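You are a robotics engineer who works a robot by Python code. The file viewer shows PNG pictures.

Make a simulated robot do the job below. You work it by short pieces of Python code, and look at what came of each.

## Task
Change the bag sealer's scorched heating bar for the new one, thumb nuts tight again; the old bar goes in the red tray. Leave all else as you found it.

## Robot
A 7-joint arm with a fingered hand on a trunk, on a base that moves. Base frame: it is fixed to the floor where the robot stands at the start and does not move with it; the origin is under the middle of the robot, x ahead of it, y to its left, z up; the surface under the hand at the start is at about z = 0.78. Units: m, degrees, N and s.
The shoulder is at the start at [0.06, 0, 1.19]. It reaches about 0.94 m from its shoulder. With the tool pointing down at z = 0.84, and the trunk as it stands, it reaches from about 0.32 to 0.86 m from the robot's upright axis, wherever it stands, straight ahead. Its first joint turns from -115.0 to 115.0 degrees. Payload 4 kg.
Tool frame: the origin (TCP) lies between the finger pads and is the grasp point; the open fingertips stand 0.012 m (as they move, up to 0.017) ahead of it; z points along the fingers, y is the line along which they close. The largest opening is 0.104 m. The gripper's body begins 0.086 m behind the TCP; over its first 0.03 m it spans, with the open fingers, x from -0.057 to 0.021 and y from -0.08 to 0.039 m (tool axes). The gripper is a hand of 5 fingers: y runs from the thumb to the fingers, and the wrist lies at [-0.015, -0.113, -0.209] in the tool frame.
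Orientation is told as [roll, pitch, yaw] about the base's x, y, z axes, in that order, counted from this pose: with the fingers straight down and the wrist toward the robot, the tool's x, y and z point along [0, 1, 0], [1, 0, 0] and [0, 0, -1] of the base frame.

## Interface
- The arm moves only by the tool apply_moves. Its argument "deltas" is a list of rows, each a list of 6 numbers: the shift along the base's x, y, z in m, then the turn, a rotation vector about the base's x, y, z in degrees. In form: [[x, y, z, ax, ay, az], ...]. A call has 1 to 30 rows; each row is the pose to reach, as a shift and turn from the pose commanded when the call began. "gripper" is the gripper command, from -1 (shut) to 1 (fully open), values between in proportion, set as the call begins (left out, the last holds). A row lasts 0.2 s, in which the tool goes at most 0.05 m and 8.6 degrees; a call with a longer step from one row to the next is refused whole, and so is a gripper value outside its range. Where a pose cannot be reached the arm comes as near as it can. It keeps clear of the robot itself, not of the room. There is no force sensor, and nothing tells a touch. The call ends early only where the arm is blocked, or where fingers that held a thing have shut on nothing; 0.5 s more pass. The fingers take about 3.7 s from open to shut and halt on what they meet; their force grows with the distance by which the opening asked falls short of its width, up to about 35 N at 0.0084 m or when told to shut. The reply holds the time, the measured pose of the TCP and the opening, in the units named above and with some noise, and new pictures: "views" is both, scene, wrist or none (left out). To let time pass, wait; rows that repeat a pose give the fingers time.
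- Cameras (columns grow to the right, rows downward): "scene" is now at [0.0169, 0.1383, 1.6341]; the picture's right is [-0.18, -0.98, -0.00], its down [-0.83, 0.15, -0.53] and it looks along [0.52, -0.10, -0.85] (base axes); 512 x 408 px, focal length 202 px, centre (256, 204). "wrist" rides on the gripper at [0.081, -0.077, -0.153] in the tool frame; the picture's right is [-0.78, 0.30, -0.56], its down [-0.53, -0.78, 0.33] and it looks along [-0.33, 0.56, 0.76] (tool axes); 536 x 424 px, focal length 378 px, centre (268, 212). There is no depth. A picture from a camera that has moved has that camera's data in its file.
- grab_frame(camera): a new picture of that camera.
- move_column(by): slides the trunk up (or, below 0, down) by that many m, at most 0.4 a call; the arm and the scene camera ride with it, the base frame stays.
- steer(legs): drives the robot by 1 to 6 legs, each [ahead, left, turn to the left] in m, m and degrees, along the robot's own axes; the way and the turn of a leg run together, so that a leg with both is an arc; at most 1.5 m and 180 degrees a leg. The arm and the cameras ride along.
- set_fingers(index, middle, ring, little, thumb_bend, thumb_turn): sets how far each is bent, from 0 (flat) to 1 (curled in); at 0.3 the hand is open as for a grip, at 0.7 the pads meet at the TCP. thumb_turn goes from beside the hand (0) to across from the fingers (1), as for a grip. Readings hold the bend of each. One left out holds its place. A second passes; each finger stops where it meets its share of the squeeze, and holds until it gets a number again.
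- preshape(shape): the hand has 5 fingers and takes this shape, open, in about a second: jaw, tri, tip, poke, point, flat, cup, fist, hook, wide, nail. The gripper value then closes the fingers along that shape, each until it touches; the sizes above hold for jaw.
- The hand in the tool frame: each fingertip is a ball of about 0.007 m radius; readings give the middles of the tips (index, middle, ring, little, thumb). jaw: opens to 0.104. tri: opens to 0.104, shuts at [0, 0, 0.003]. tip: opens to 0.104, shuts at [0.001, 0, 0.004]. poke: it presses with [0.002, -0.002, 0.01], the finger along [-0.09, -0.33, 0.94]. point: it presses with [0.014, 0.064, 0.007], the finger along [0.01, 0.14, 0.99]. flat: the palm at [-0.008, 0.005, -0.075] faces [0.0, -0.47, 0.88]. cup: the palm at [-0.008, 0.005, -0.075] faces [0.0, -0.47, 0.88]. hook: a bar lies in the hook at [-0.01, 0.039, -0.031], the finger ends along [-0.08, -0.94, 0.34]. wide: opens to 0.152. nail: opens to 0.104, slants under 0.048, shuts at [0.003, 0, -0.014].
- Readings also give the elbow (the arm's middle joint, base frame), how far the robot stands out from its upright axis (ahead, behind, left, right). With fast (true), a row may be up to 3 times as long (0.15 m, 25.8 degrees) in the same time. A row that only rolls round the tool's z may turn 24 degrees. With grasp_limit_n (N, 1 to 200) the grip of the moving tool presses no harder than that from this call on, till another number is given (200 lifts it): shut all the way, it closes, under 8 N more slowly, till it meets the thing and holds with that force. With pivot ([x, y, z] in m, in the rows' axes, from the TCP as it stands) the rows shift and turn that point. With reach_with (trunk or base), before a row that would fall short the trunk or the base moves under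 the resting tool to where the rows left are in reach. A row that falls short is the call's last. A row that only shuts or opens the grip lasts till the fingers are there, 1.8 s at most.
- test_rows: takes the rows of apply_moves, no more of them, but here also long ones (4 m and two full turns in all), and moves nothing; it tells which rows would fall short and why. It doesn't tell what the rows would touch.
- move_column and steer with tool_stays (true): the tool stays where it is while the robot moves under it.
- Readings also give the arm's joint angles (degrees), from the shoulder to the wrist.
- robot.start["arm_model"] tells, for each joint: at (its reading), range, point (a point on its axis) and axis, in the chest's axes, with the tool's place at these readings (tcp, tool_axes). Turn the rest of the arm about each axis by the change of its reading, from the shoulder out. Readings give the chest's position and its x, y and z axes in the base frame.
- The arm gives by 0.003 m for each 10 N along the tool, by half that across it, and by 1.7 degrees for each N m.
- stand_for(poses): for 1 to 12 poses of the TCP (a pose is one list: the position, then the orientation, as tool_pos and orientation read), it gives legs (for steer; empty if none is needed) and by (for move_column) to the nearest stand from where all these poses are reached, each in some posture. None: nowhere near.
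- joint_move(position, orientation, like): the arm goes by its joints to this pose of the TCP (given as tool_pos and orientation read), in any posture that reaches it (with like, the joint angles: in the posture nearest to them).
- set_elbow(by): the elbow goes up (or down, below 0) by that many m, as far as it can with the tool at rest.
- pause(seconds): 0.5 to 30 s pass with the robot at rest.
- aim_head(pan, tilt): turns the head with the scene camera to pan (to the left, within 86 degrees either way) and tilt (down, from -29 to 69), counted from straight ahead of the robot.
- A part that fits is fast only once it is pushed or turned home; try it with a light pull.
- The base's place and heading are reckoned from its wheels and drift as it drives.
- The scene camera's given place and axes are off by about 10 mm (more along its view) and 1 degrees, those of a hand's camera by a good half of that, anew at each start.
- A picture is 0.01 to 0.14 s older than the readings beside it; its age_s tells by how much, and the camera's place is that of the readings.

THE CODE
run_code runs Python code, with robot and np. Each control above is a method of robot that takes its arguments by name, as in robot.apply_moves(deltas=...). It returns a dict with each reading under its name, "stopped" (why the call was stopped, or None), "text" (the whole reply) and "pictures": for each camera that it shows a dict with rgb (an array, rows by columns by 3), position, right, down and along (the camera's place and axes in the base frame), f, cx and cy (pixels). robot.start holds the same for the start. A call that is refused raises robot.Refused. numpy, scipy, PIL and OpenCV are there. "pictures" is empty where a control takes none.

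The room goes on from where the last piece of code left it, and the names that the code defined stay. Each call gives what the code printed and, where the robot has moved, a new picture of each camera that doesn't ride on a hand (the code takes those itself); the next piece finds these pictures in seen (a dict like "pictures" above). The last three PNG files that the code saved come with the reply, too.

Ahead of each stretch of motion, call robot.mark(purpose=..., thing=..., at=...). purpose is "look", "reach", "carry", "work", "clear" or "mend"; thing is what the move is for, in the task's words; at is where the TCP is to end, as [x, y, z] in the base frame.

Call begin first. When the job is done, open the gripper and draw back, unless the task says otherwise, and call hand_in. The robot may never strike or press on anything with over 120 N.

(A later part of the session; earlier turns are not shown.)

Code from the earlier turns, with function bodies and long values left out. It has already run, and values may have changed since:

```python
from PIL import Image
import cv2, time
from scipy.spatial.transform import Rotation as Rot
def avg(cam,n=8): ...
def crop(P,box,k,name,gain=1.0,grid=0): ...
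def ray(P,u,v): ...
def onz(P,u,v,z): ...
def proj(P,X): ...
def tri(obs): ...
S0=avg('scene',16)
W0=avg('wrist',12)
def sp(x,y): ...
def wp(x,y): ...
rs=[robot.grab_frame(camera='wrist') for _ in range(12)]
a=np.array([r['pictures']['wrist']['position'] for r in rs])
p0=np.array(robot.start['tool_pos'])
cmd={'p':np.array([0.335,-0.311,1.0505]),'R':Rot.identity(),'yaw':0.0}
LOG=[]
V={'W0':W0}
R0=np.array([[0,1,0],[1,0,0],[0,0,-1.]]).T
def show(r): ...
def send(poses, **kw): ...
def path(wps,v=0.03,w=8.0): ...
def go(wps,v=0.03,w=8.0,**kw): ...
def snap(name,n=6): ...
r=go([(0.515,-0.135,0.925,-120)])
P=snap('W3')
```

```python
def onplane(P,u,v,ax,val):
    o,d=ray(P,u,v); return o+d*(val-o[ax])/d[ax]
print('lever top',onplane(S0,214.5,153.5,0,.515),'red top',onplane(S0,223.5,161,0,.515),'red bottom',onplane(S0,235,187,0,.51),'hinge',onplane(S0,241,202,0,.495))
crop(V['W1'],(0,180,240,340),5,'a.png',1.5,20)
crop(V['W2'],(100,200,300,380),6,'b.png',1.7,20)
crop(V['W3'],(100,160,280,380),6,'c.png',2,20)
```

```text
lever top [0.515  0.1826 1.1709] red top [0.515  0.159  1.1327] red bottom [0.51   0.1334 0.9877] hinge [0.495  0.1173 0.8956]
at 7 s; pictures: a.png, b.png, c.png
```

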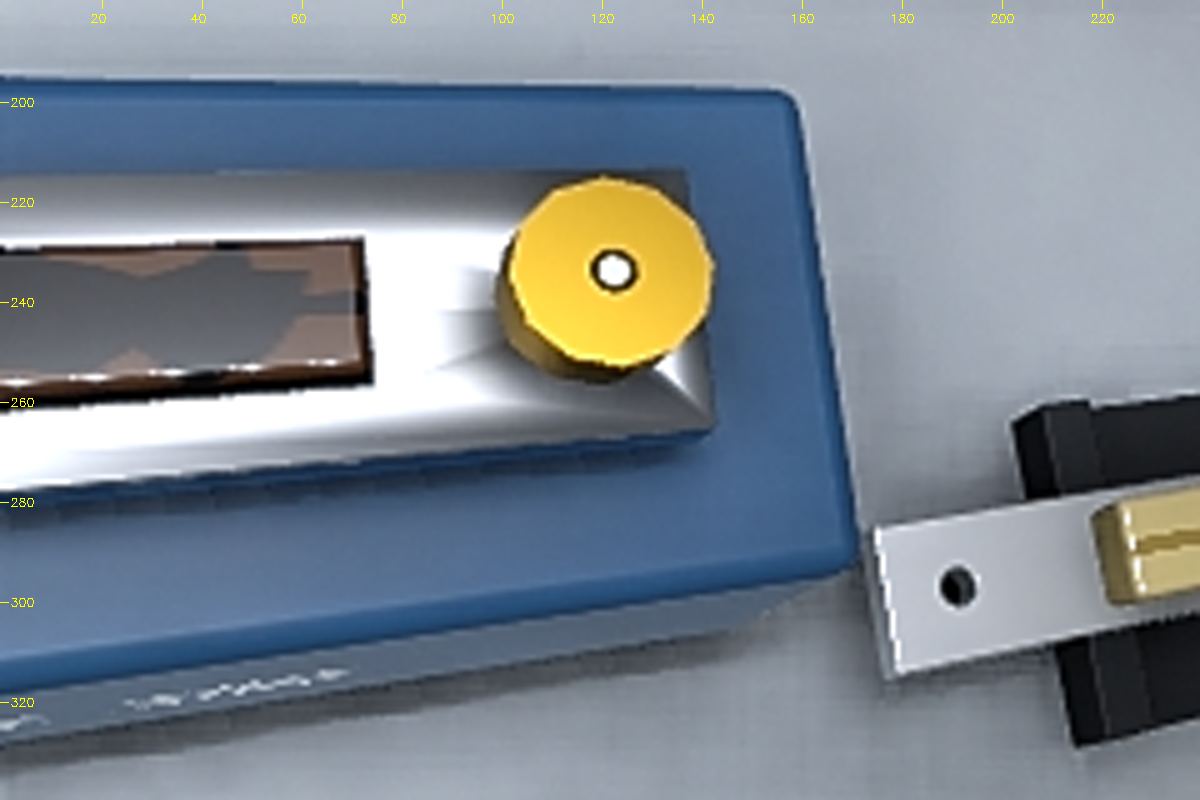

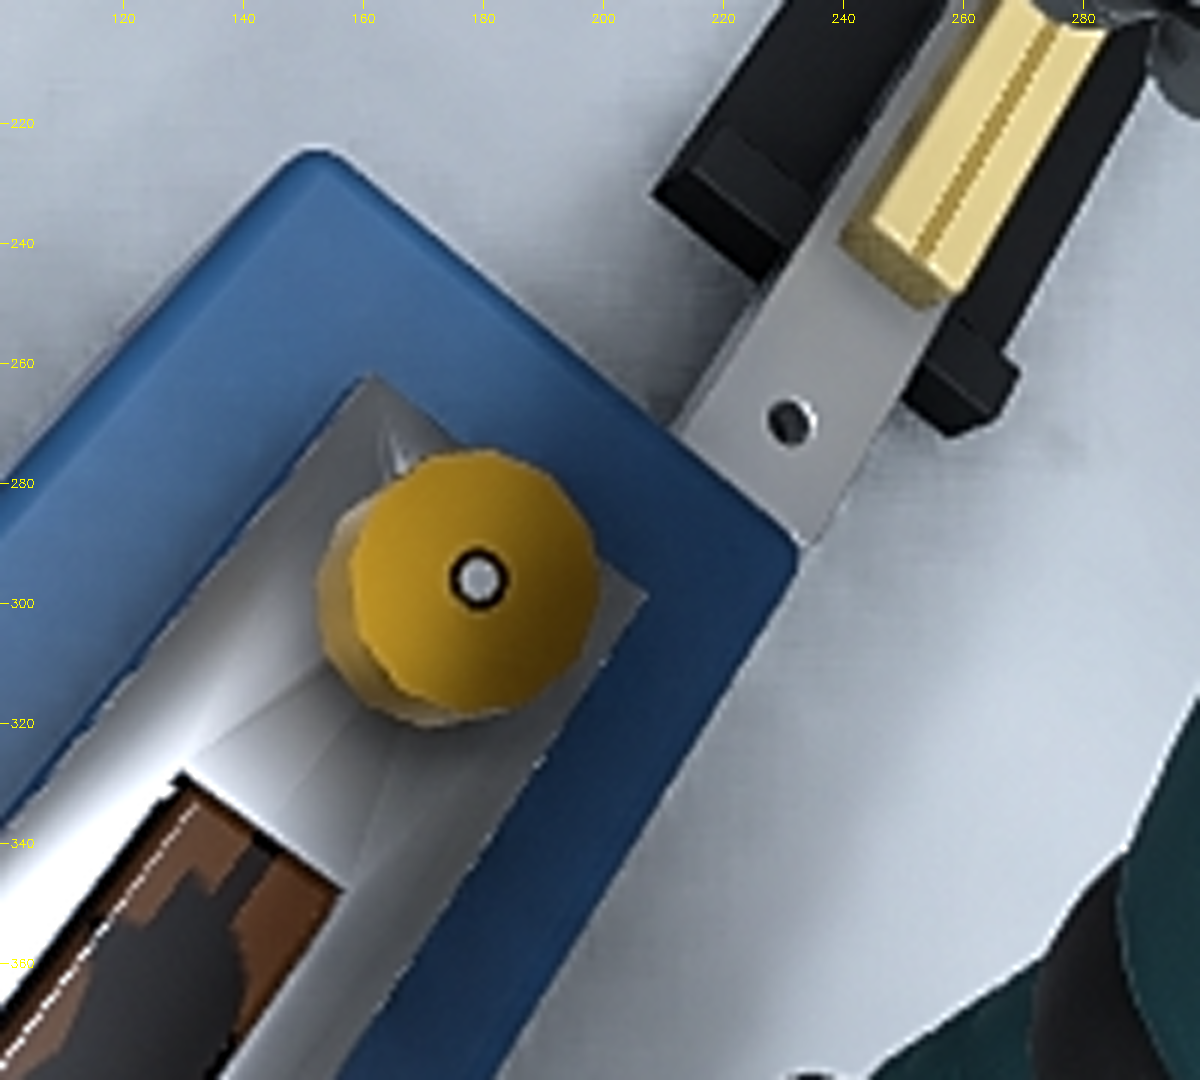

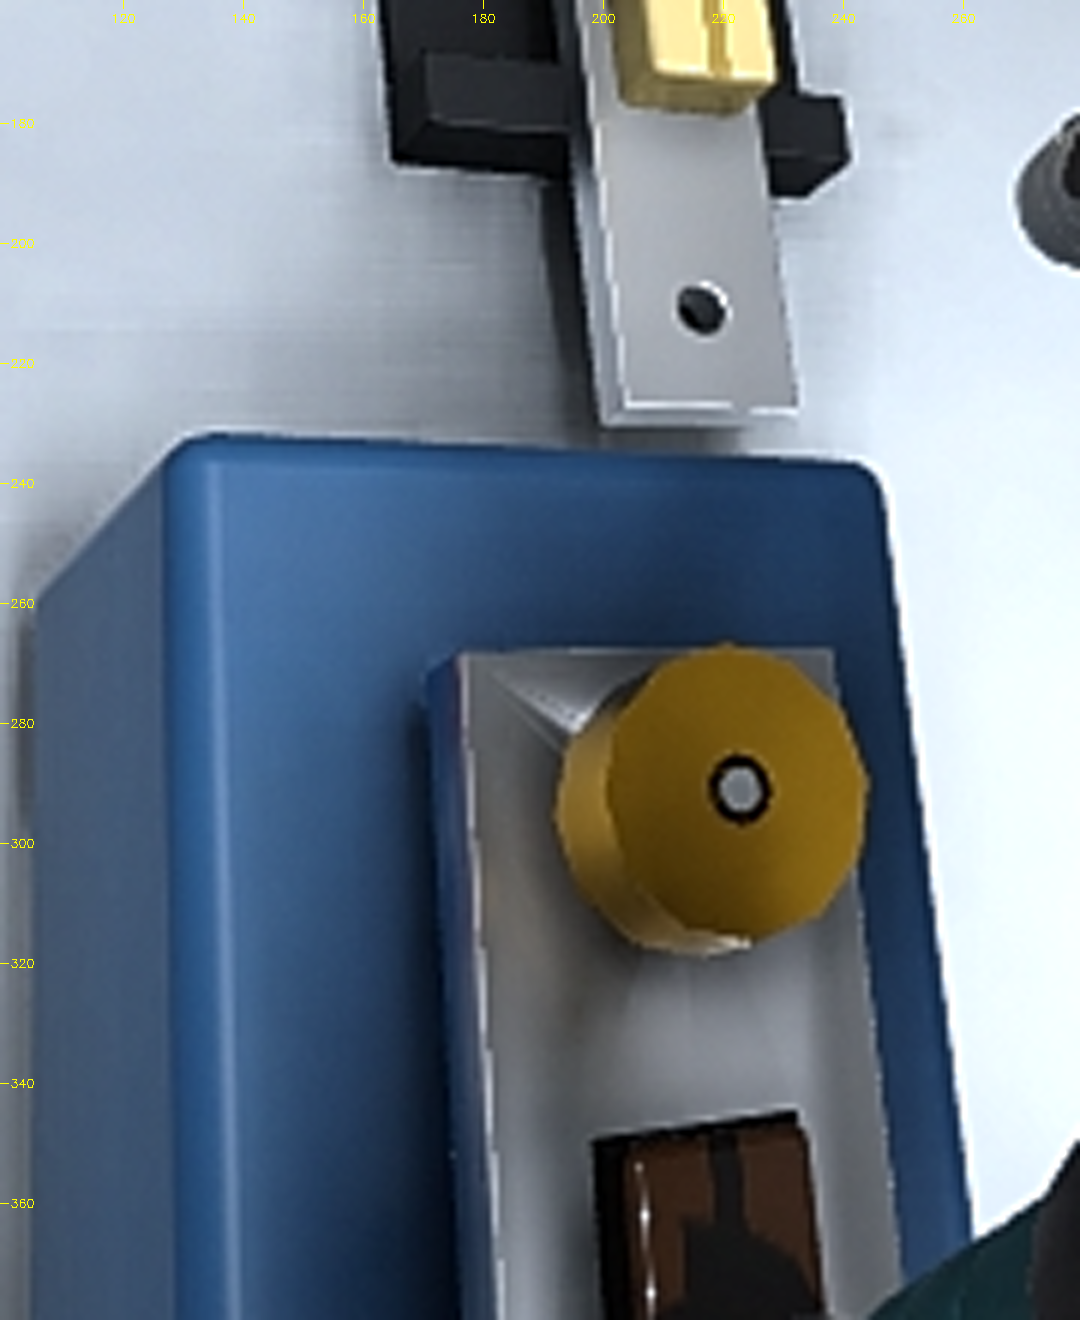

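```python
from scipy.optimize import least_squares
def cc(x0,y0,k): return lambda x,y:(x0+x/k-.5,y0+y/k-.5)
c0=cc(0,0,4);c1=cc(0,180,5);c2=cc(100,200,6);c3=cc(100,160,6);h=cc(0,0,2)
OBS={'nutR':{'W0':c0(323,264),'W1':c1(614,270),'W2':c2(479,579),'W3':c3(741,789)},
'holeL':{'W0':c0(458,723),'W1':c1(960,585),'W2':c2(793,420),'W3':c3(705,307)},
'holeR':{'W0':c0(1063,1074),'W1':h(682,538),'W2':h(615,284),'W3':h(385,36)},
'frBR':{'W0':c0(419,298),'W1':c1(686,170),'W2':c2(373,373),'W3':c3(464,652)},
'frFR':{'W0':c0(331,400),'W1':c1(715,427),'W2':c2(648,596),'W3':c3(833,649)},
'winBR':{'W0':c0(220,196),'W1':c1(365,237),'W2':c2(181,769),'W3':c3(592,1138)},
'winFR':{'W0':c0(167,245),'W1':c1(374,384),'W2':c2(345,890),'W3':c3(798,1110)},
'stBL':{'W1':c1(1011,425),'W2':c2(651,194),'W3':c3(391,162)},
'stFL':{'W0':c0(474,907),'W1':c1(1076,747),'W2':c2(950,438),'W3':c3(808,197)},
'barBL':{'W0':c0(432,660),'W1':c1(877,527),'W3':c3(624,407)},
'barFL':{'W0':c0(381,735),'W1':c1(898,672),'W2':c2(808,548),'W3':c3(798,411)},
'tabBR':{'W0':h(724,267),'W1':h(642,107)}}
def Rc(P):
    M=np.stack([P['right'],P['down'],P['along']],1);u,_,vt=np.linalg.svd(M);return u@vt
def Rtool(o): return Rot.from_euler('xyz',o,degrees=True).as_matrix()@R0
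for k,P in V.items():
    Rt=Rtool(P['read']['orientation']);print(k,Rt.T@(P['position']-P['read']['tool_pos']),(Rt.T@Rc(P)).T.ravel())
def projc(P,X,e):
    R=Rc(P);o=P['position']+R@e[3:6];R=R@Rot.from_rotvec(e[:3]).as_matrix()
    d=(np.array(X)-o)@R;x=d[...,:2]/d[...,2:3];r2=(x**2).sum(-1,keepdims=True)
    return x*(1+e[6]*r2)*P['f']*(1+e[7])+np.array([P['cx'],P['cy']])
def BA(sk=.05,sf=.003):
    names=list(OBS);X0=[tri([(V[v],*uv) for v,uv in OBS[n].items()])[0] for n in names]
    def f(x):
        e=x[:8];X=x[8:].reshape(-1,3);res=[]
        for n,p in zip(names,X):
            for v,uv in OBS[n].items(): res+=list((projc(V[v],p,e)-uv)/.5)
        return np.array(res+list(e/np.array([.008]*3+[.005]*3+[sk,sf])))
    s=least_squares(f,np.r_[np.zeros(8),np.ravel(X0)],loss='soft_l1',x_scale=.01)
    sd=np.sqrt(np.diag(np.linalg.inv(s.jac.T@s.jac)))
    print('e',s.x[:8],'sd',sd[:8],'rms',np.sqrt(np.mean(s.fun[:-8]**2))*.5)
    X=dict(zip(names,s.x[8:].reshape(-1,3)))
    for i,n in enumerate(names): print(n,X[n],sd[8+3*i:11+3*i],[np.round(projc(V[v],X[n],s.x[:8])-uv,1).tolist() for v,uv in OBS[n].items()])
    return s.x[:8],X
E,X=BA(1e-5,1e-5);E,X=BA()
```

```text
W0 [ 0.0813 -0.0783 -0.1523] [-0.7761  0.2951 -0.5572 -0.5351 -0.7759  0.3343 -0.3337  0.5576  0.7601]
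W1 [ 0.081  -0.0771 -0.1537] [-0.7748  0.2957 -0.5587 -0.535  -0.7775  0.3304 -0.3367  0.555   0.7607]
W2 [ 0.081  -0.0749 -0.1517] [-0.7754  0.2947 -0.5585 -0.5342 -0.7778  0.3312 -0.3368  0.5552  0.7605]
W3 [ 0.0804 -0.0751 -0.1512] [-0.7752  0.2961 -0.5581 -0.5361 -0.7756  0.3332 -0.3342  0.5575  0.76  ]
e [ 0.0056  0.0025  0.0014  0.0024 -0.0008  0.0022  0.      0.    ] sd [0.003  0.0028 0.0019 0.0032 0.0019 0.0044 0.     0.    ] rms 0.3360179697847374
nutR [ 0.5139 -0.1392  0.8817] [0.0004 0.0003 0.0058] [[0.2, 0.1], [-0.2, -0.2], [0.8, 0.3], [-0.3, 0.0]]
holeL [ 0.4705 -0.2197  0.8044] [0.0005 0.0004 0.006 ] [[-0.1, 0.1], [-0.0, -0.3], [0.4, 0.2], [-0.2, 0.1]]
holeR [ 0.4773 -0.4309  0.8044] [0.0007 0.0011 0.0061] [[-0.2, 0.2], [-0.3, -0.3], [0.3, -0.1], [0.0, -0.0]]
frBR [ 0.5347 -0.1559  0.8667] [0.0004 0.0004 0.0059] [[0.8, 0.4], [-0.4, -0.6], [0.8, 0.2], [-0.0, 0.3]]
frFR [ 0.493  -0.156   0.8665] [0.0004 0.0003 0.0058] [[-0.6, 0.0], [0.0, -0.2], [0.5, -0.0], [-0.3, 0.0]]
winBR [ 0.5249 -0.1097  0.8666] [0.0004 0.0004 0.0059] [[0.8, 0.2], [-0.6, -0.3], [0.6, 0.3], [-0.1, 0.0]]
winFR [ 0.5033 -0.1097  0.8671] [0.0004 0.0004 0.0058] [[-0.1, -0.0], [-0.1, -0.3], [0.8, 0.3], [-0.4, -0.1]]
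stBL [ 0.5057 -0.2494  0.7775] [0.0005 0.0008 0.0064] [[0.1, -0.2], [0.3, 0.3], [-0.2, 0.0]]
stFL [ 0.4364 -0.2505  0.7804] [0.0007 0.0004 0.006 ] [[-0.2, 0.0], [-0.2, -0.2], [0.7, 0.1], [-0.3, -0.1]]
barBL [ 0.4836 -0.2046  0.8031] [0.0005 0.0004 0.006 ] [[0.0, 0.0], [-0.6, -0.0], [0.1, -0.4]]
barFL [ 0.4563 -0.2055  0.8026] [0.0006 0.0004 0.006 ] [[-0.2, -0.1], [-0.0, -0.1], [0.8, 0.2], [-0.6, -0.1]]
tabBR [ 0.8672 -0.5467  0.783 ] [0.003  0.0027 0.0069] [[0.0, -0.0], [-0.0, 0.0]]
e [ 0.0078  0.0035  0.      0.0018 -0.0002  0.0014  0.0097  0.0011] sd [0.0033 0.0029 0.0021 0.0031 0.0019 0.0041 0.0072 0.0032] rms 0.3188999710516898
nutR [ 0.514  -0.1391  0.8809] [0.0004 0.0003 0.0056] [[0.1, 0.0], [-0.2, -0.2], [0.7, 0.3], [-0.3, 0.0]]
holeL [ 0.4707 -0.2197  0.8041] [0.0005 0.0004 0.0057] [[0.1, 0.1], [0.0, -0.3], [0.4, 0.2], [-0.1, 0.2]]
holeR [ 0.4779 -0.4307  0.8045] [0.0007 0.001  0.0059] [[-0.1, 0.1], [-0.4, -0.2], [0.2, 0.1], [0.0, -0.2]]
frBR [ 0.5348 -0.1559  0.866 ] [0.0004 0.0004 0.0056] [[0.8, 0.4], [-0.4, -0.7], [0.8, 0.2], [-0.0, 0.3]]
frFR [ 0.493  -0.156   0.8659] [0.0004 0.0003 0.0056] [[-0.7, 0.1], [0.1, -0.3], [0.4, -0.0], [-0.3, 0.1]]
winBR [ 0.5249 -0.1097  0.8657] [0.0004 0.0005 0.0056] [[0.4, 0.1], [-0.6, -0.3], [0.5, 0.3], [-0.2, -0.1]]
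winFR [ 0.5033 -0.1097  0.8663] [0.0004 0.0004 0.0056] [[-0.4, -0.1], [-0.1, -0.3], [0.7, 0.2], [-0.6, -0.3]]
stBL [ 0.506  -0.2494  0.7773] [0.0006 0.0008 0.0061] [[0.1, -0.2], [0.3, 0.3], [-0.2, 0.1]]
stFL [ 0.4366 -0.2506  0.7803] [0.0007 0.0004 0.0058] [[-0.0, 0.0], [-0.1, -0.2], [0.6, 0.1], [-0.3, 0.0]]
barBL [ 0.4838 -0.2046  0.8028] [0.0005 0.0004 0.0058] [[0.1, 0.0], [-0.6, -0.0], [0.1, -0.3]]
barFL [ 0.4564 -0.2055  0.8023] [0.0006 0.0004 0.0057] [[-0.1, -0.1], [-0.0, -0.1], [0.8, 0.2], [-0.6, -0.1]]
tabBR [ 0.8672 -0.5454  0.7838] [0.003  0.0028 0.0068] [[-0.0, 0.0], [0.0, -0.0]]
at 7 s; pictures: none, as the robot has not moved
```

```python
MP=np.array([0.081,-0.077,-0.153]);MR=np.mean([Rtool(P['read']['orientation']).T@Rc(P) for P in V.values()],0);u,_,vt=np.linalg.svd(MR);MR=u@vt
def toolpose(P):
    Rt=Rc(P)@MR.T;return P['position']-Rt@MP,Rt
def tp(P):
    p,R=toolpose(P);return p,Rot.from_matrix(R@R0.T).as_euler('xyz',degrees=True)
for k,P in V.items(): print(k,tp(P),P['read']['tool_pos'],P['cmd'])
def overlay(P,box,k,name,gain=1.6,polys=(),tips=True,e=None,grid=20):
    e=E if e is None else e
    im=crop(P,box,k,None,gain,grid).copy()
    T=lambda uv:np.round((np.array(uv)+.5-np.array(box[:2]))*k*16).astype(np.int32)
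    if tips:
        p,R=toolpose(P)
        for t in P['read']['fingertips']:
            Xw=p+R@np.array(t);uv=projc(P,Xw,e);z=(Xw-P['position'])@P['along']
            cv2.circle(im,tuple(int(a) for a in T(uv)),int(.007/z*P['f']*k*16),(255,0,0),1,cv2.LINE_AA,4)
    for pl in polys:
        cv2.polylines(im,[T(projc(P,np.array(pl),e))],True,(0,255,0),1,cv2.LINE_AA,4)
    if name: Image.fromarray(im).save(name)
    return im
overlay(V['W3'],(250,150,350,230),10,'a.png',2.2)
overlay(V['W1'],(180,360,280,424),10,'b.png',2.2)
def rayc(P,uv,e=None):
    e=E if e is None else e
    R=Rc(P);o=P['position']+R@e[3:6];R=R@Rot.from_rotvec(e[:3]).as_matrix()
    xd=(np.array(uv)-[P['cx'],P['cy']])/P['f']/(1+e[7]);x=xd.copy()
    for _ in range(5): x=xd/(1+e[6]*(x@x))
    d=R@np.r_[x,1];return o,d/np.linalg.norm(d)
def hit(P,uv,z,ax=2):
    o,d=rayc(P,uv);return o+d*(z-o[ax])/d[ax]
zt=X['nutR'][2]
for p in [(727,641),(870,783),(607,790),(750,941)]:
    q=hit(V['W3'],c3(*p),zt);print(q,np.linalg.norm(q-X['nutR']))
print('nut bottom',hit(V['W3'],c3(556,815),.514+.016,0))
print('frame low',hit(V['W3'],c3(452,657),.5348,0),'ped bottom',hit(V['W3'],c3(424,675),.5348,0))
print('bar low',hit(V['W3'],c3(603,425),.4838,0))
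crop(V['W0'],(0,20,140,130),9,'c.png',1.8,20);
```

```text
W0 (array([ 0.3345, -0.3102,  1.0498]), array([0.096 , 0.1202, 0.0382])) [0.3356, -0.3108, 1.0505] (array([ 0.335 , -0.311 ,  1.0505]), 0.0)
W1 (array([ 0.4499, -0.1693,  0.9976]), array([  0.1227,   0.0846, -35.1383])) [0.4503, -0.1693, 0.9969] (array([ 0.45, -0.17,  1.  ]), -35.0)
W2 (array([ 0.5009, -0.1383,  0.9621]), array([  0.1546,   0.1482, -79.986 ])) [0.5008, -0.1365, 0.9634] (array([ 0.5  , -0.14 ,  0.965]), -80.0)
W3 (array([ 0.5141, -0.1343,  0.9226]), array([   0.1269,    0.2472, -120.1137])) [0.5156, -0.1326, 0.9244] (array([ 0.515, -0.135,  0.925]), -120.0)
[ 0.5138 -0.1536  0.8809] 0.0144436812991537
[ 0.4993 -0.1391  0.8809] 0.01467221201451307
[ 0.5278 -0.1396  0.8809] 0.013757330861139803
[ 0.5144 -0.125   0.8809] 0.014149245049046794
nut bottom [ 0.53   -0.1386  0.8743]
frame low [ 0.5348 -0.1562  0.8629] ped bottom [ 0.5348 -0.1561  0.8552]
bar low [ 0.4838 -0.2041  0.7955]
at 7 s; pictures: a.png, b.png, c.png
```

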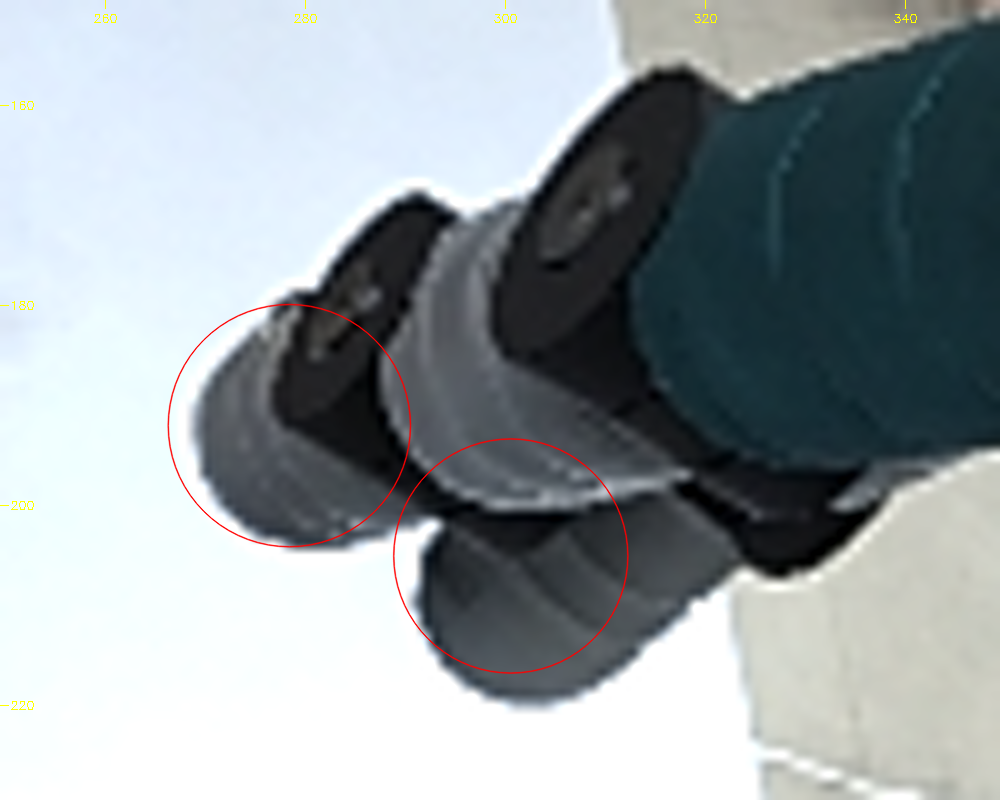

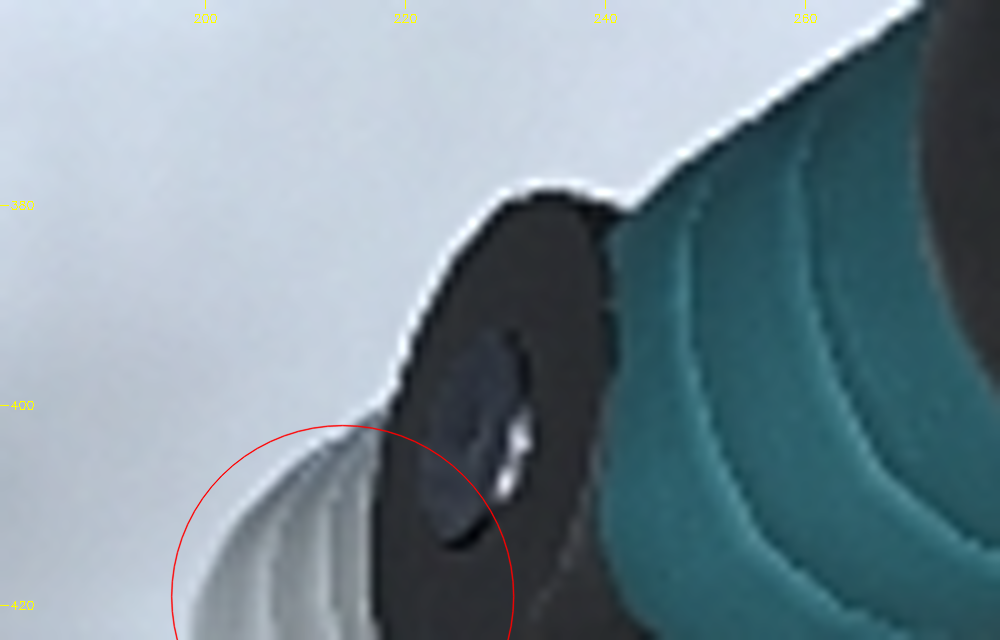

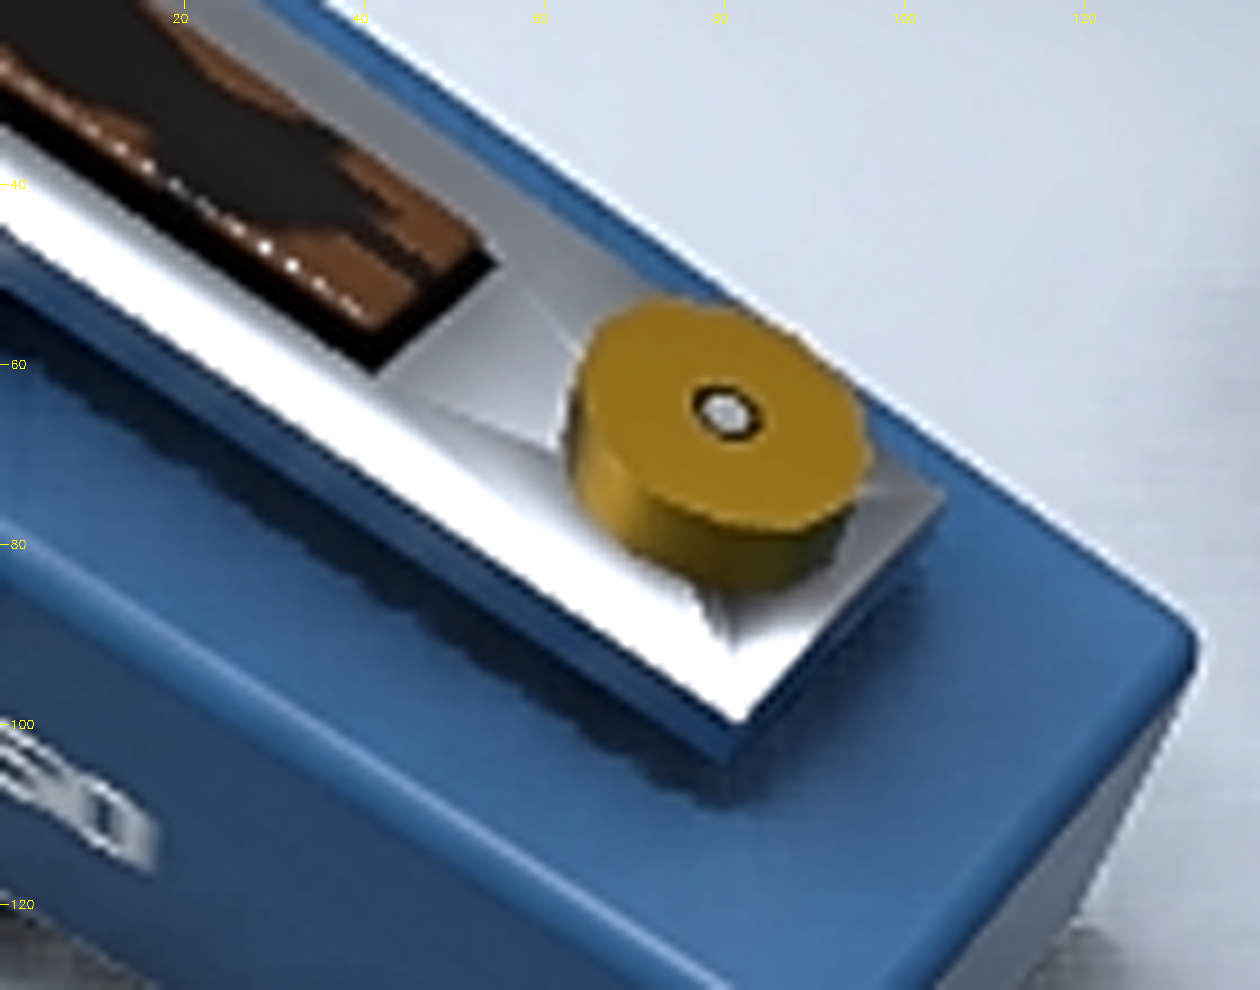

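```python
ft=V['W3']['read']['fingertips']
TIPS=[('W3',ft[0],cc(250,150,10)(313,432),(1.5,1.5)),('W3',ft[1],cc(250,150,10)(533,592),(1.5,1.5)),('W1',ft[4],cc(180,360,10)(360,625),(1.5,4))]
def BA(sk=.02,sf=.003,verbose=True):
    names=list(OBS);X0=[tri([(V[v],*uv) for v,uv in OBS[n].items()])[0] for n in names]
    def f(x):
        e=x[:8];X=x[8:].reshape(-1,3);res=[]
        for n,p in zip(names,X):
            for v,uv in OBS[n].items(): res+=list((projc(V[v],p,e)-uv)/.5)
        for v,t,uv,sg in TIPS:
            p,R=toolpose(V[v]);res+=list((projc(V[v],p+R@np.array(t),e)-uv)/np.array(sg))
        return np.array(res+list(e/np.array([.008]*3+[.005]*3+[sk,sf])))
    s=least_squares(f,np.r_[np.zeros(8),np.ravel(X0)],loss='soft_l1',x_scale=.01)
    sd=np.sqrt(np.diag(np.linalg.inv(s.jac.T@s.jac)))
    print('e',s.x[:8],'sd',sd[:8],'rms',np.sqrt(np.mean(s.fun[:-8]**2))*.5)
    X=dict(zip(names,s.x[8:].reshape(-1,3)))
    if verbose:
      for i,n in enumerate(names): print(n,X[n],sd[8+3*i:11+3*i],[np.round(projc(V[v],X[n],s.x[:8])-uv,1).tolist() for v,uv in OBS[n].items()])
    return s.x[:8],X
E,X=BA()
rows=[[-.001,-.004,-.043,0,0,a] for a in range(0,400,20)]
print(robot.test_rows(deltas=rows)['text'])
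```

```text
e [ 0.0083  0.0048 -0.0005  0.0007  0.0001  0.0025  0.0103  0.0009] sd [0.0033 0.0029 0.0021 0.0008 0.0007 0.0016 0.007  0.003 ] rms 0.3470032610189992
nutR [ 0.5141 -0.1392  0.8797] [0.0004 0.0003 0.0012] [[0.2, 0.0], [-0.1, -0.2], [0.7, 0.3], [-0.3, 0.1]]
holeL [ 0.4708 -0.2198  0.8032] [0.0005 0.0004 0.0017] [[0.1, 0.1], [0.0, -0.2], [0.4, 0.2], [-0.2, 0.2]]
holeR [ 0.4781 -0.4306  0.8037] [0.0008 0.001  0.0022] [[-0.1, 0.1], [-0.5, -0.1], [0.1, 0.1], [0.0, -0.4]]
frBR [ 0.5349 -0.1559  0.8649] [0.0004 0.0004 0.0014] [[0.8, 0.4], [-0.3, -0.7], [0.8, 0.2], [-0.0, 0.4]]
frFR [ 0.4932 -0.1561  0.8647] [0.0004 0.0003 0.0013] [[-0.6, 0.0], [0.2, -0.2], [0.4, -0.0], [-0.3, 0.1]]
winBR [ 0.525  -0.1099  0.8646] [0.0003 0.0004 0.0013] [[0.5, 0.1], [-0.5, -0.2], [0.6, 0.3], [-0.2, -0.0]]
winFR [ 0.5034 -0.1099  0.8651] [0.0004 0.0004 0.0013] [[-0.4, -0.1], [-0.0, -0.3], [0.7, 0.3], [-0.7, -0.2]]
stBL [ 0.5061 -0.2494  0.7766] [0.0006 0.0008 0.0025] [[0.1, -0.2], [0.3, 0.3], [-0.2, 0.0]]
stFL [ 0.4368 -0.2507  0.7794] [0.0007 0.0004 0.0019] [[-0.1, 0.0], [-0.1, -0.1], [0.6, 0.1], [-0.3, -0.0]]
barBL [ 0.484  -0.2047  0.8019] [0.0005 0.0004 0.0017] [[0.1, 0.0], [-0.5, 0.0], [0.1, -0.3]]
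barFL [ 0.4566 -0.2057  0.8013] [0.0006 0.0004 0.0017] [[-0.1, -0.1], [0.0, -0.1], [0.7, 0.2], [-0.6, -0.1]]
tabBR [ 0.8672 -0.5452  0.7834] [0.003  0.0029 0.004 ] [[-0.1, 0.1], [0.1, -0.1]]
every row is in reach
fingertips at the last pose, as now bent (base frame): [[0.511, -0.197, 0.879], [0.495, -0.195, 0.878], [0.49, -0.127, 0.937], [0.479, -0.124, 0.943], [0.524, -0.079, 0.88]]
at 7 s; pictures: scene
```

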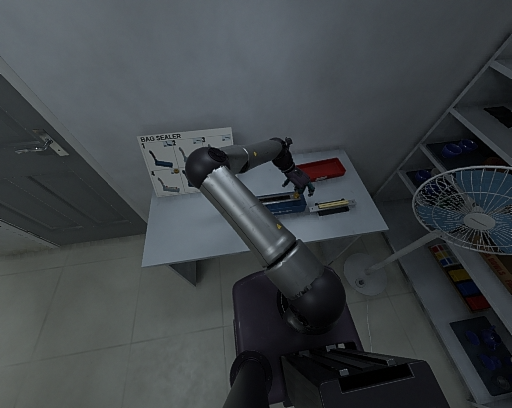

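```python
G=lambda o: float(2*o/0.104-1)
NR=X['nutR'][:2].copy()
robot.mark(purpose='reach',thing='right thumb nut',at=[0.514,-0.139,0.884])
r=go([(NR[0]+.0007,NR[1]-.0007,0.8885,-120)],v=0.004,gripper=G(.046))
P=snap('W4');print(tp(P))
def ring(c,z,r,n=24): return [[c[0]+r*np.cos(a),c[1]+r*np.sin(a),z] for a in np.arange(n)*2*np.pi/n]
def tipsw(P):
    p,R=toolpose(P);return (p+np.array(P['read']['fingertips'])@R.T)
print(tipsw(P))
overlay(P,(120,180,360,400),5,'a.png',2,[ring(NR,.8797,.0143)]);
```

```text
stopped: None | t 9.3 pos [0.515, -0.1386, 0.8873] ori [0.0, 0.3, -120.2] open 0.0467 bend [0.52, 0.53, 0.95, 0.96, 0.51, 1.0]
  tips [[0.0091, 0.0302, 0.0035], [-0.0093, 0.0301, 0.0048], [-0.0251, -0.0069, -0.0547], [-0.0359, -0.0082, -0.0621], [-0.0004, -0.0315, 0.003]] 
  q [-32.3, 75.6, -57.5, 87.4, 28.1, 56.8, 98.2] elbow [0.3446, 0.181, 1.2778] cmd [ 0.5148 -0.1399  0.8885] -120.0
(array([ 0.5155, -0.14  ,  0.8875]), array([   0.0547,    0.2044, -120.0194]))
[[ 0.5083 -0.1707  0.8839]
 [ 0.4924 -0.1614  0.8826]
 [ 0.4971 -0.1217  0.9422]
 [ 0.4884 -0.1151  0.9496]
 [ 0.531  -0.1126  0.8847]]
at 9 s; pictures: scene, a.png
```

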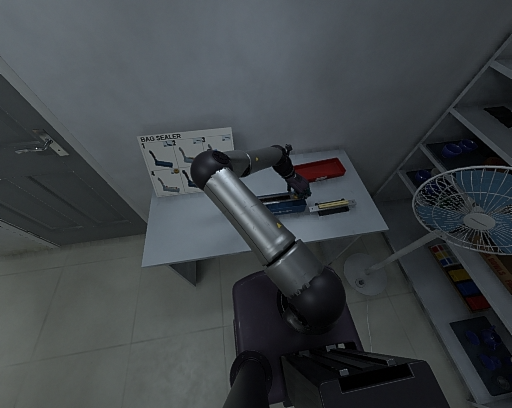

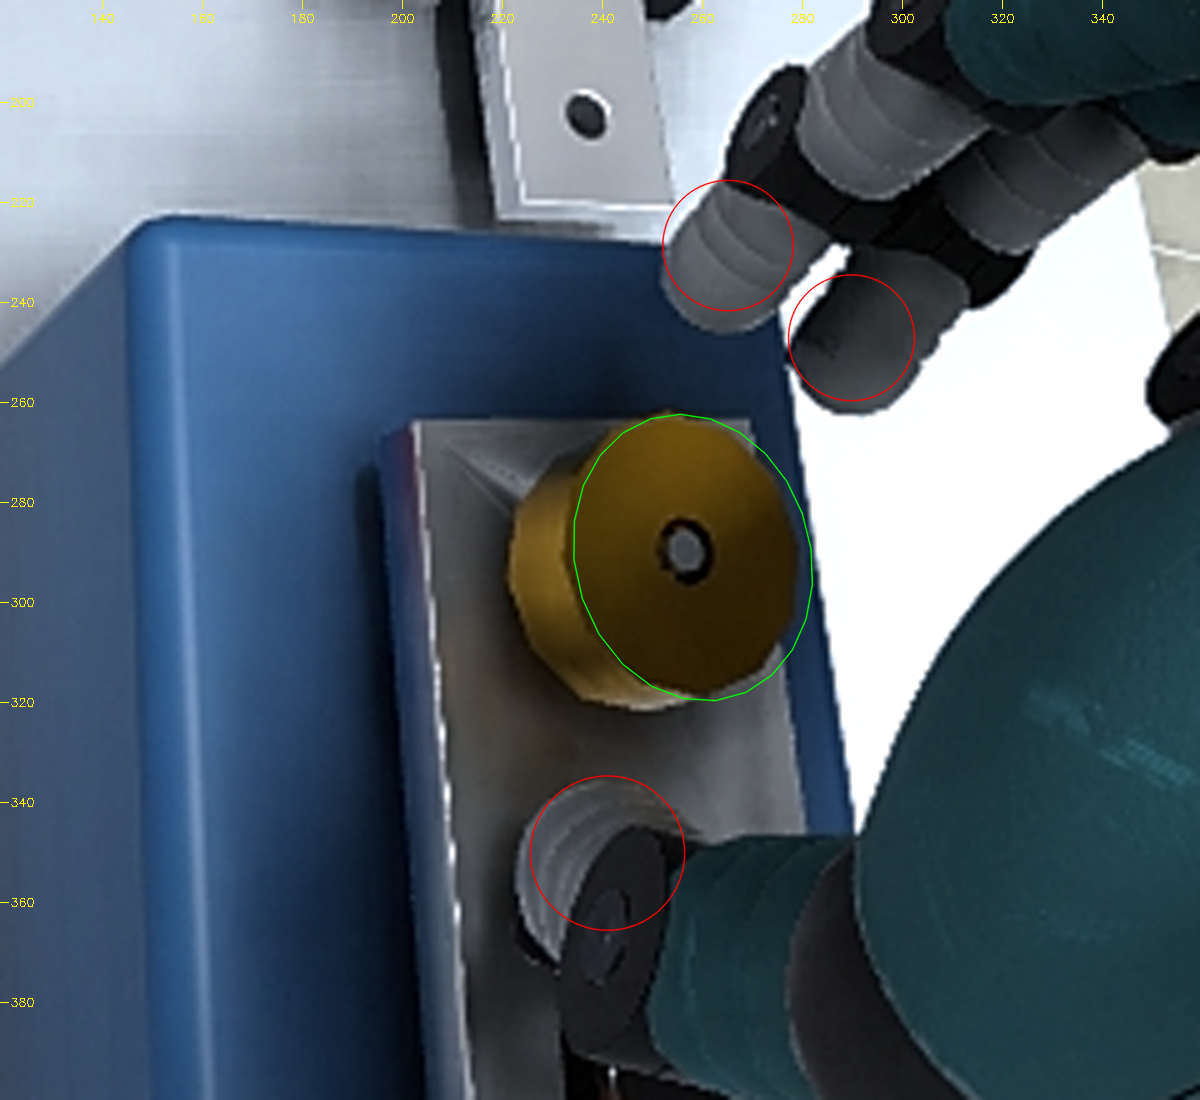

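```python
c4=cc(120,180,5)
OBS['nutR']['W4']=c4(686,551);OBS['holeL']['W4']=c4(590,114);OBS['frBR']['W4']=c4(417,422);OBS['frFR']['W4']=c4(750,420);OBS['barBL']['W4']=c4(524,204)
E,X=BA();NR=X['nutR'][:2].copy()
q=hit(V['W4'],c4(686,551),X['nutR'][2]);print(q)
d=(q[:2]+NR)/2-toolpose(V['W4'])[0][:2];print(d)
r=go([(cmd['p'][0]+d[0],cmd['p'][1]+d[1],0.8790,-120)],v=0.004)
r=send([(*cmd['p'],-120)],gripper=-1,grasp_limit_n=20);show(r)
P=snap('W5');print(tp(P));print(tipsw(P))
overlay(P,(160,200,340,380),6,'a.png',2,[ring(NR,X['nutR'][2],.0143)]);
```

```text
e [ 0.0049  0.0002  0.0008  0.0016 -0.0002  0.0034  0.0086  0.0022] sd [0.0028 0.0026 0.0021 0.0007 0.0007 0.0018 0.0069 0.0038] rms 0.457524443104784
nutR [ 0.5141 -0.1395  0.8782] [0.0004 0.0003 0.0011] [[0.2, 0.2], [-0.2, -0.1], [0.3, 0.0], [-1.4, -0.1], [0.6, 0.3]]
holeL [ 0.4706 -0.22    0.8008] [0.0005 0.0004 0.0016] [[0.2, 0.3], [0.0, -0.4], [0.2, -0.0], [-0.7, 0.0], [1.0, 0.6]]
holeR [ 0.4774 -0.4307  0.8012] [0.0007 0.001  0.0019] [[-0.2, 0.1], [-0.3, -0.2], [0.4, -0.0], [-0.1, -0.1]]
frBR [ 0.5348 -0.1563  0.863 ] [0.0004 0.0004 0.0015] [[0.9, 0.8], [-0.3, -0.4], [0.4, 0.0], [-1.2, 0.1], [1.1, 0.3]]
frFR [ 0.493  -0.1563  0.8631] [0.0004 0.0003 0.0012] [[-0.5, 0.3], [0.1, -0.2], [0.1, -0.3], [-1.1, -0.1], [0.7, 0.4]]
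winBR [ 0.5247 -0.1098  0.8637] [0.0003 0.0005 0.0012] [[0.4, -0.1], [-0.5, -0.1], [0.6, 0.3], [-0.3, -0.2]]
winFR [ 0.5032 -0.1099  0.8641] [0.0004 0.0004 0.0013] [[-0.5, -0.2], [-0.1, -0.1], [0.7, 0.2], [-0.9, -0.3]]
stBL [ 0.5057 -0.2494  0.7744] [0.0005 0.0008 0.0024] [[0.1, -0.2], [0.4, 0.3], [-0.3, 0.1]]
stFL [ 0.4364 -0.2505  0.7773] [0.0006 0.0004 0.0018] [[-0.1, 0.0], [-0.2, -0.2], [0.7, 0.1], [-0.3, -0.0]]
barBL [ 0.4838 -0.2048  0.7997] [0.0005 0.0004 0.0016] [[0.2, 0.1], [-0.6, -0.1], [-0.4, -0.3], [0.6, 0.1]]
barFL [ 0.4562 -0.2055  0.7996] [0.0006 0.0004 0.0016] [[-0.2, -0.1], [-0.0, -0.1], [0.8, 0.2], [-0.6, -0.1]]
tabBR [ 0.8669 -0.546   0.7788] [0.003  0.0028 0.0037] [[0.0, -0.0], [-0.0, 0.0]]
[ 0.5144 -0.1396  0.8782]
[-0.0013  0.0005]
stopped: None | t 10.5 pos [0.5144, -0.14, 0.879] ori [0.1, 0.4, -120.2] open 0.047 bend [0.52, 0.53, 0.95, 0.96, 0.51, 1.0]
  tips [[0.0091, 0.0302, 0.0035], [-0.0093, 0.0301, 0.0048], [-0.0251, -0.0069, -0.0547], [-0.0359, -0.0082, -0.0621], [0.0013, -0.031, 0.0036]] 
  q [-32.0, 76.4, -56.7, 87.4, 28.6, 55.7, 98.4] elbow [0.3516, 0.1814, 1.2713] cmd [ 0.5135 -0.1394  0.879 ] -120.0
stopped: None | t 13.0 pos [0.5151, -0.1383, 0.8775] ori [0.2, 0.4, -120.1] open 0.0204 bend [0.61, 0.65, 0.99, 1.0, 0.63, 1.0]
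  tips [[0.0088, 0.0179, 0.0036], [-0.009, 0.0168, 0.0002], [-0.0238, -0.007, -0.0615], [-0.0363, -0.0065, -0.0679], [-0.001, -0.0161, 0.0034]] 
  q [-32.1, 76.4, -56.7, 87.3, 28.6, 55.7, 98.5] elbow [0.3477, 0.1835, 1.2736] cmd [ 0.5135 -0.1394  0.879 ] -120.0
(array([ 0.5139, -0.1381,  0.8788]), array([   0.283 ,    0.4094, -119.9331]))
[[ 0.5126 -0.158   0.8751]
 [ 0.4977 -0.1482  0.8784]
 [ 0.4963 -0.1204  0.9402]
 [ 0.4851 -0.1146  0.9465]
 [ 0.5211 -0.1237  0.8755]]
at 13 s; pictures: scene, a.png
```

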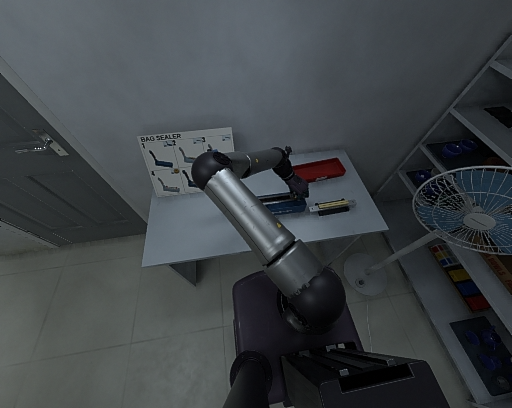

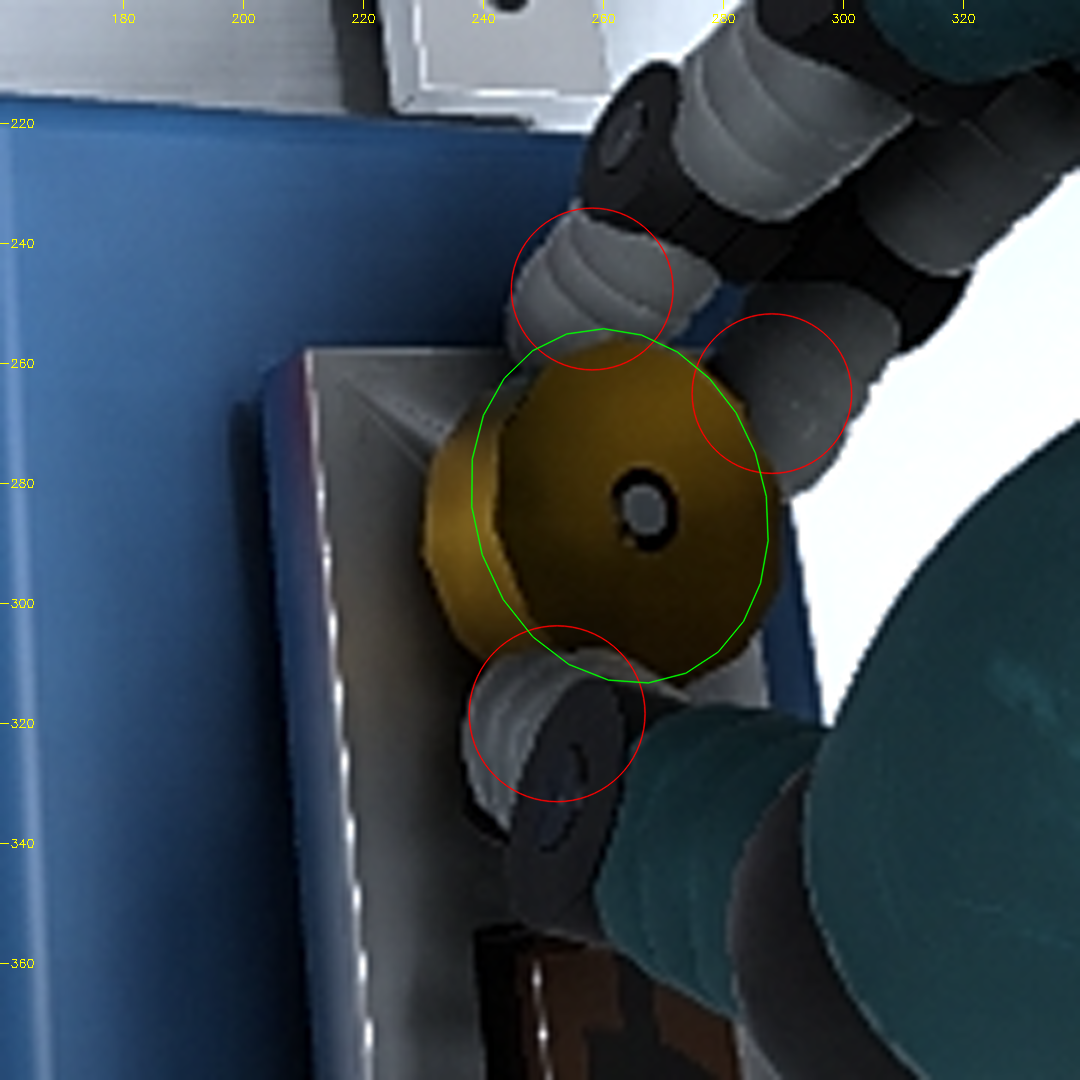

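```python
robot.mark(purpose='work',thing='right thumb nut',at=[0.514,-0.139,0.880])
r=go([(0.5138,-0.1398,0.8797,0)],w=8.5)
P=snap('W6');print(tp(P));print(tipsw(P))
overlay(P,(160,200,340,380),6,'a.png',2,[ring(NR,X['nutR'][2],.0143)]);crop(P,(0,0,536,424),2,'b.png',1.5,20);
```

```text
stopped: None | t 16.6 pos [0.5134, -0.1413, 0.8795] ori [0.0, 0.1, 0.1] open 0.0196 bend [0.61, 0.65, 1.0, 1.0, 0.64, 1.0]
  tips [[0.0088, 0.0179, 0.0036], [-0.0099, 0.0169, 0.001], [-0.0245, -0.0035, -0.0664], [-0.0372, -0.0039, -0.0702], [0.0001, -0.0142, 0.0035]] 
  q [14.4, 49.4, -12.1, 113.1, -50.3, -27.3, 34.4] elbow [0.3203, -0.0669, 1.418] cmd [ 0.5138 -0.1398  0.8797] 0.0
(array([ 0.5142, -0.1412,  0.8784]), array([0.0993, 0.1921, 0.1004]))
[[ 0.5321 -0.1324  0.8748]
 [ 0.5311 -0.1511  0.8773]
 [ 0.511  -0.1658  0.9448]
 [ 0.5106 -0.1785  0.9486]
 [ 0.5    -0.1411  0.875 ]]
at 17 s; pictures: scene, a.png, b.png
```

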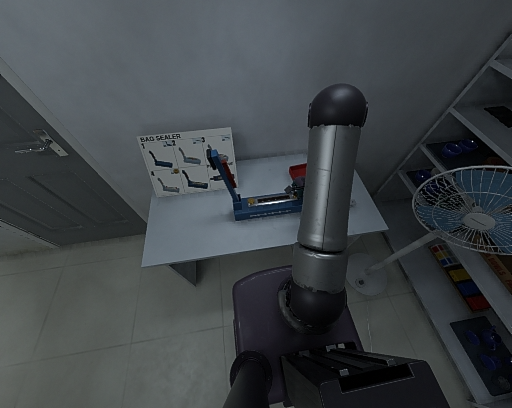

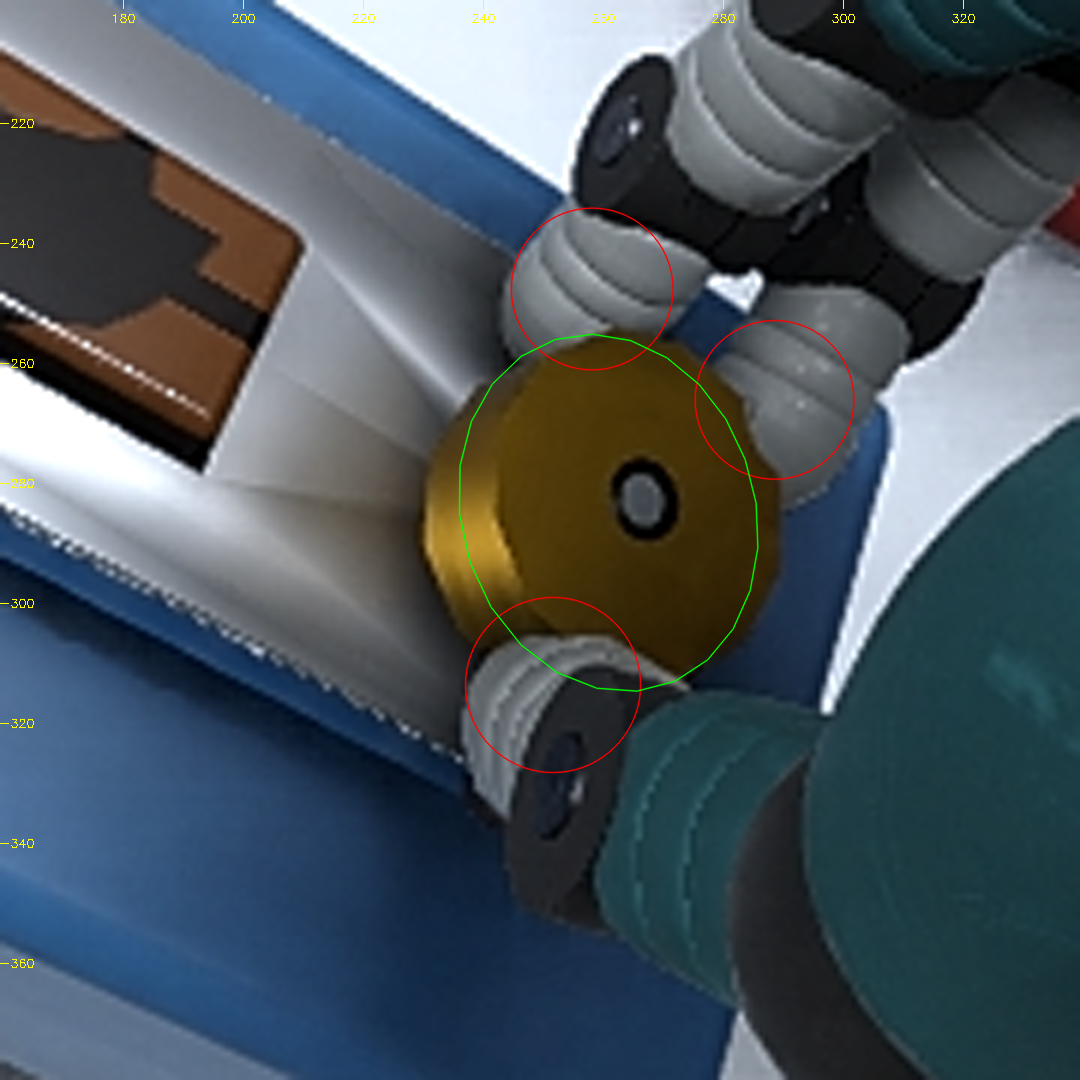

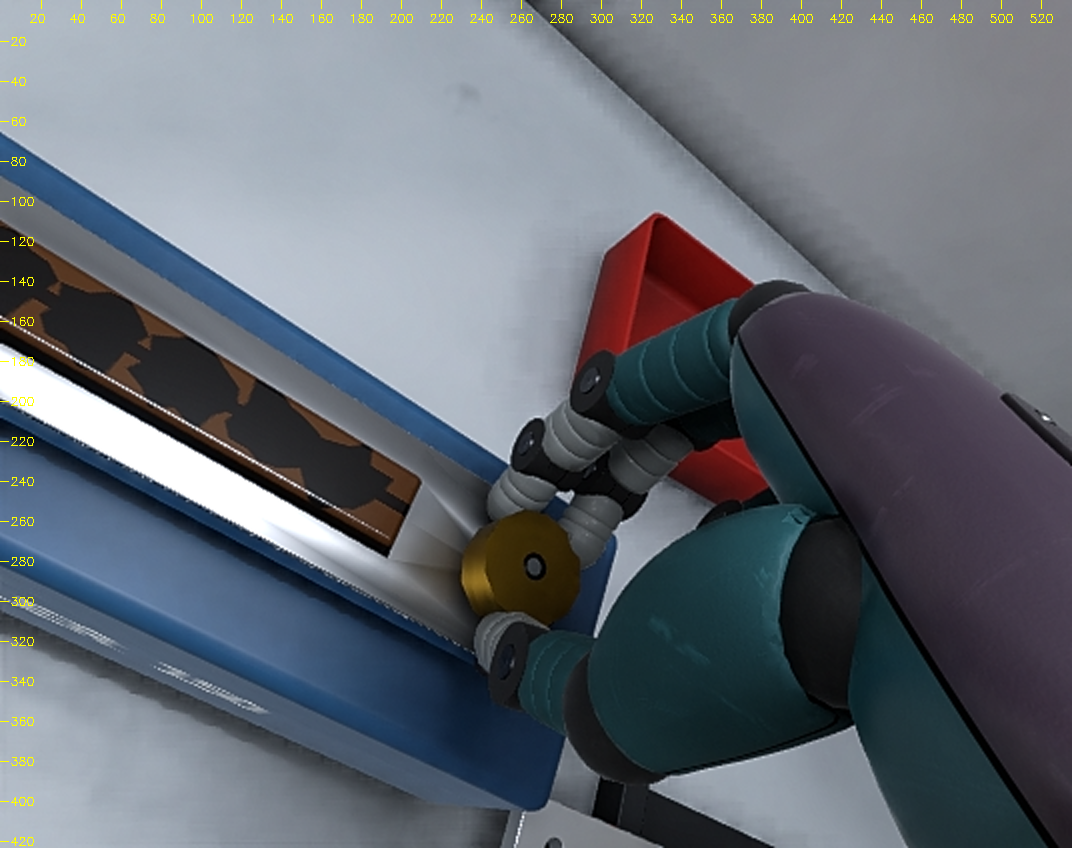

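```python
r=go([(0.5140,-0.1394,0.8802,105)],w=8.5)
P=snap('W7');print(tp(P))
overlay(P,(160,200,340,380),6,'a.png',2,[ring(NR,X['nutR'][2],.0143)]);crop(P,(0,0,536,424),2,'b.png',1.5,20);
def strip(names,box,k,name,gain=2.2):
    Image.fromarray(np.hstack([crop(V[n],box,k,None,gain) for n in names])).save(name)
strip(['W5','W6','W7'],(226,246,300,322),7,'c.png',3)
```

```text
stopped: None | t 19.8 pos [0.518, -0.1412, 0.88] ori [-0.3, 0.2, 104.8] open 0.0191 bend [0.62, 0.65, 1.0, 1.0, 0.64, 1.0]
  tips [[0.009, 0.0174, 0.0044], [-0.0091, 0.0165, 0.0013], [-0.0245, -0.0035, -0.0664], [-0.0372, -0.0039, -0.0702], [0.0, -0.0156, 0.0019]] 
  q [18.1, 64.5, -13.8, 73.1, -139.4, -75.7, 26.1] elbow [0.3625, -0.0967, 1.3413] cmd [ 0.514  -0.1394  0.8802] 105.0
(array([ 0.5166, -0.1416,  0.8781]), array([ -0.1784,   0.4198, 104.8521]))
at 20 s; pictures: scene, a.png, b.png, c.png
```

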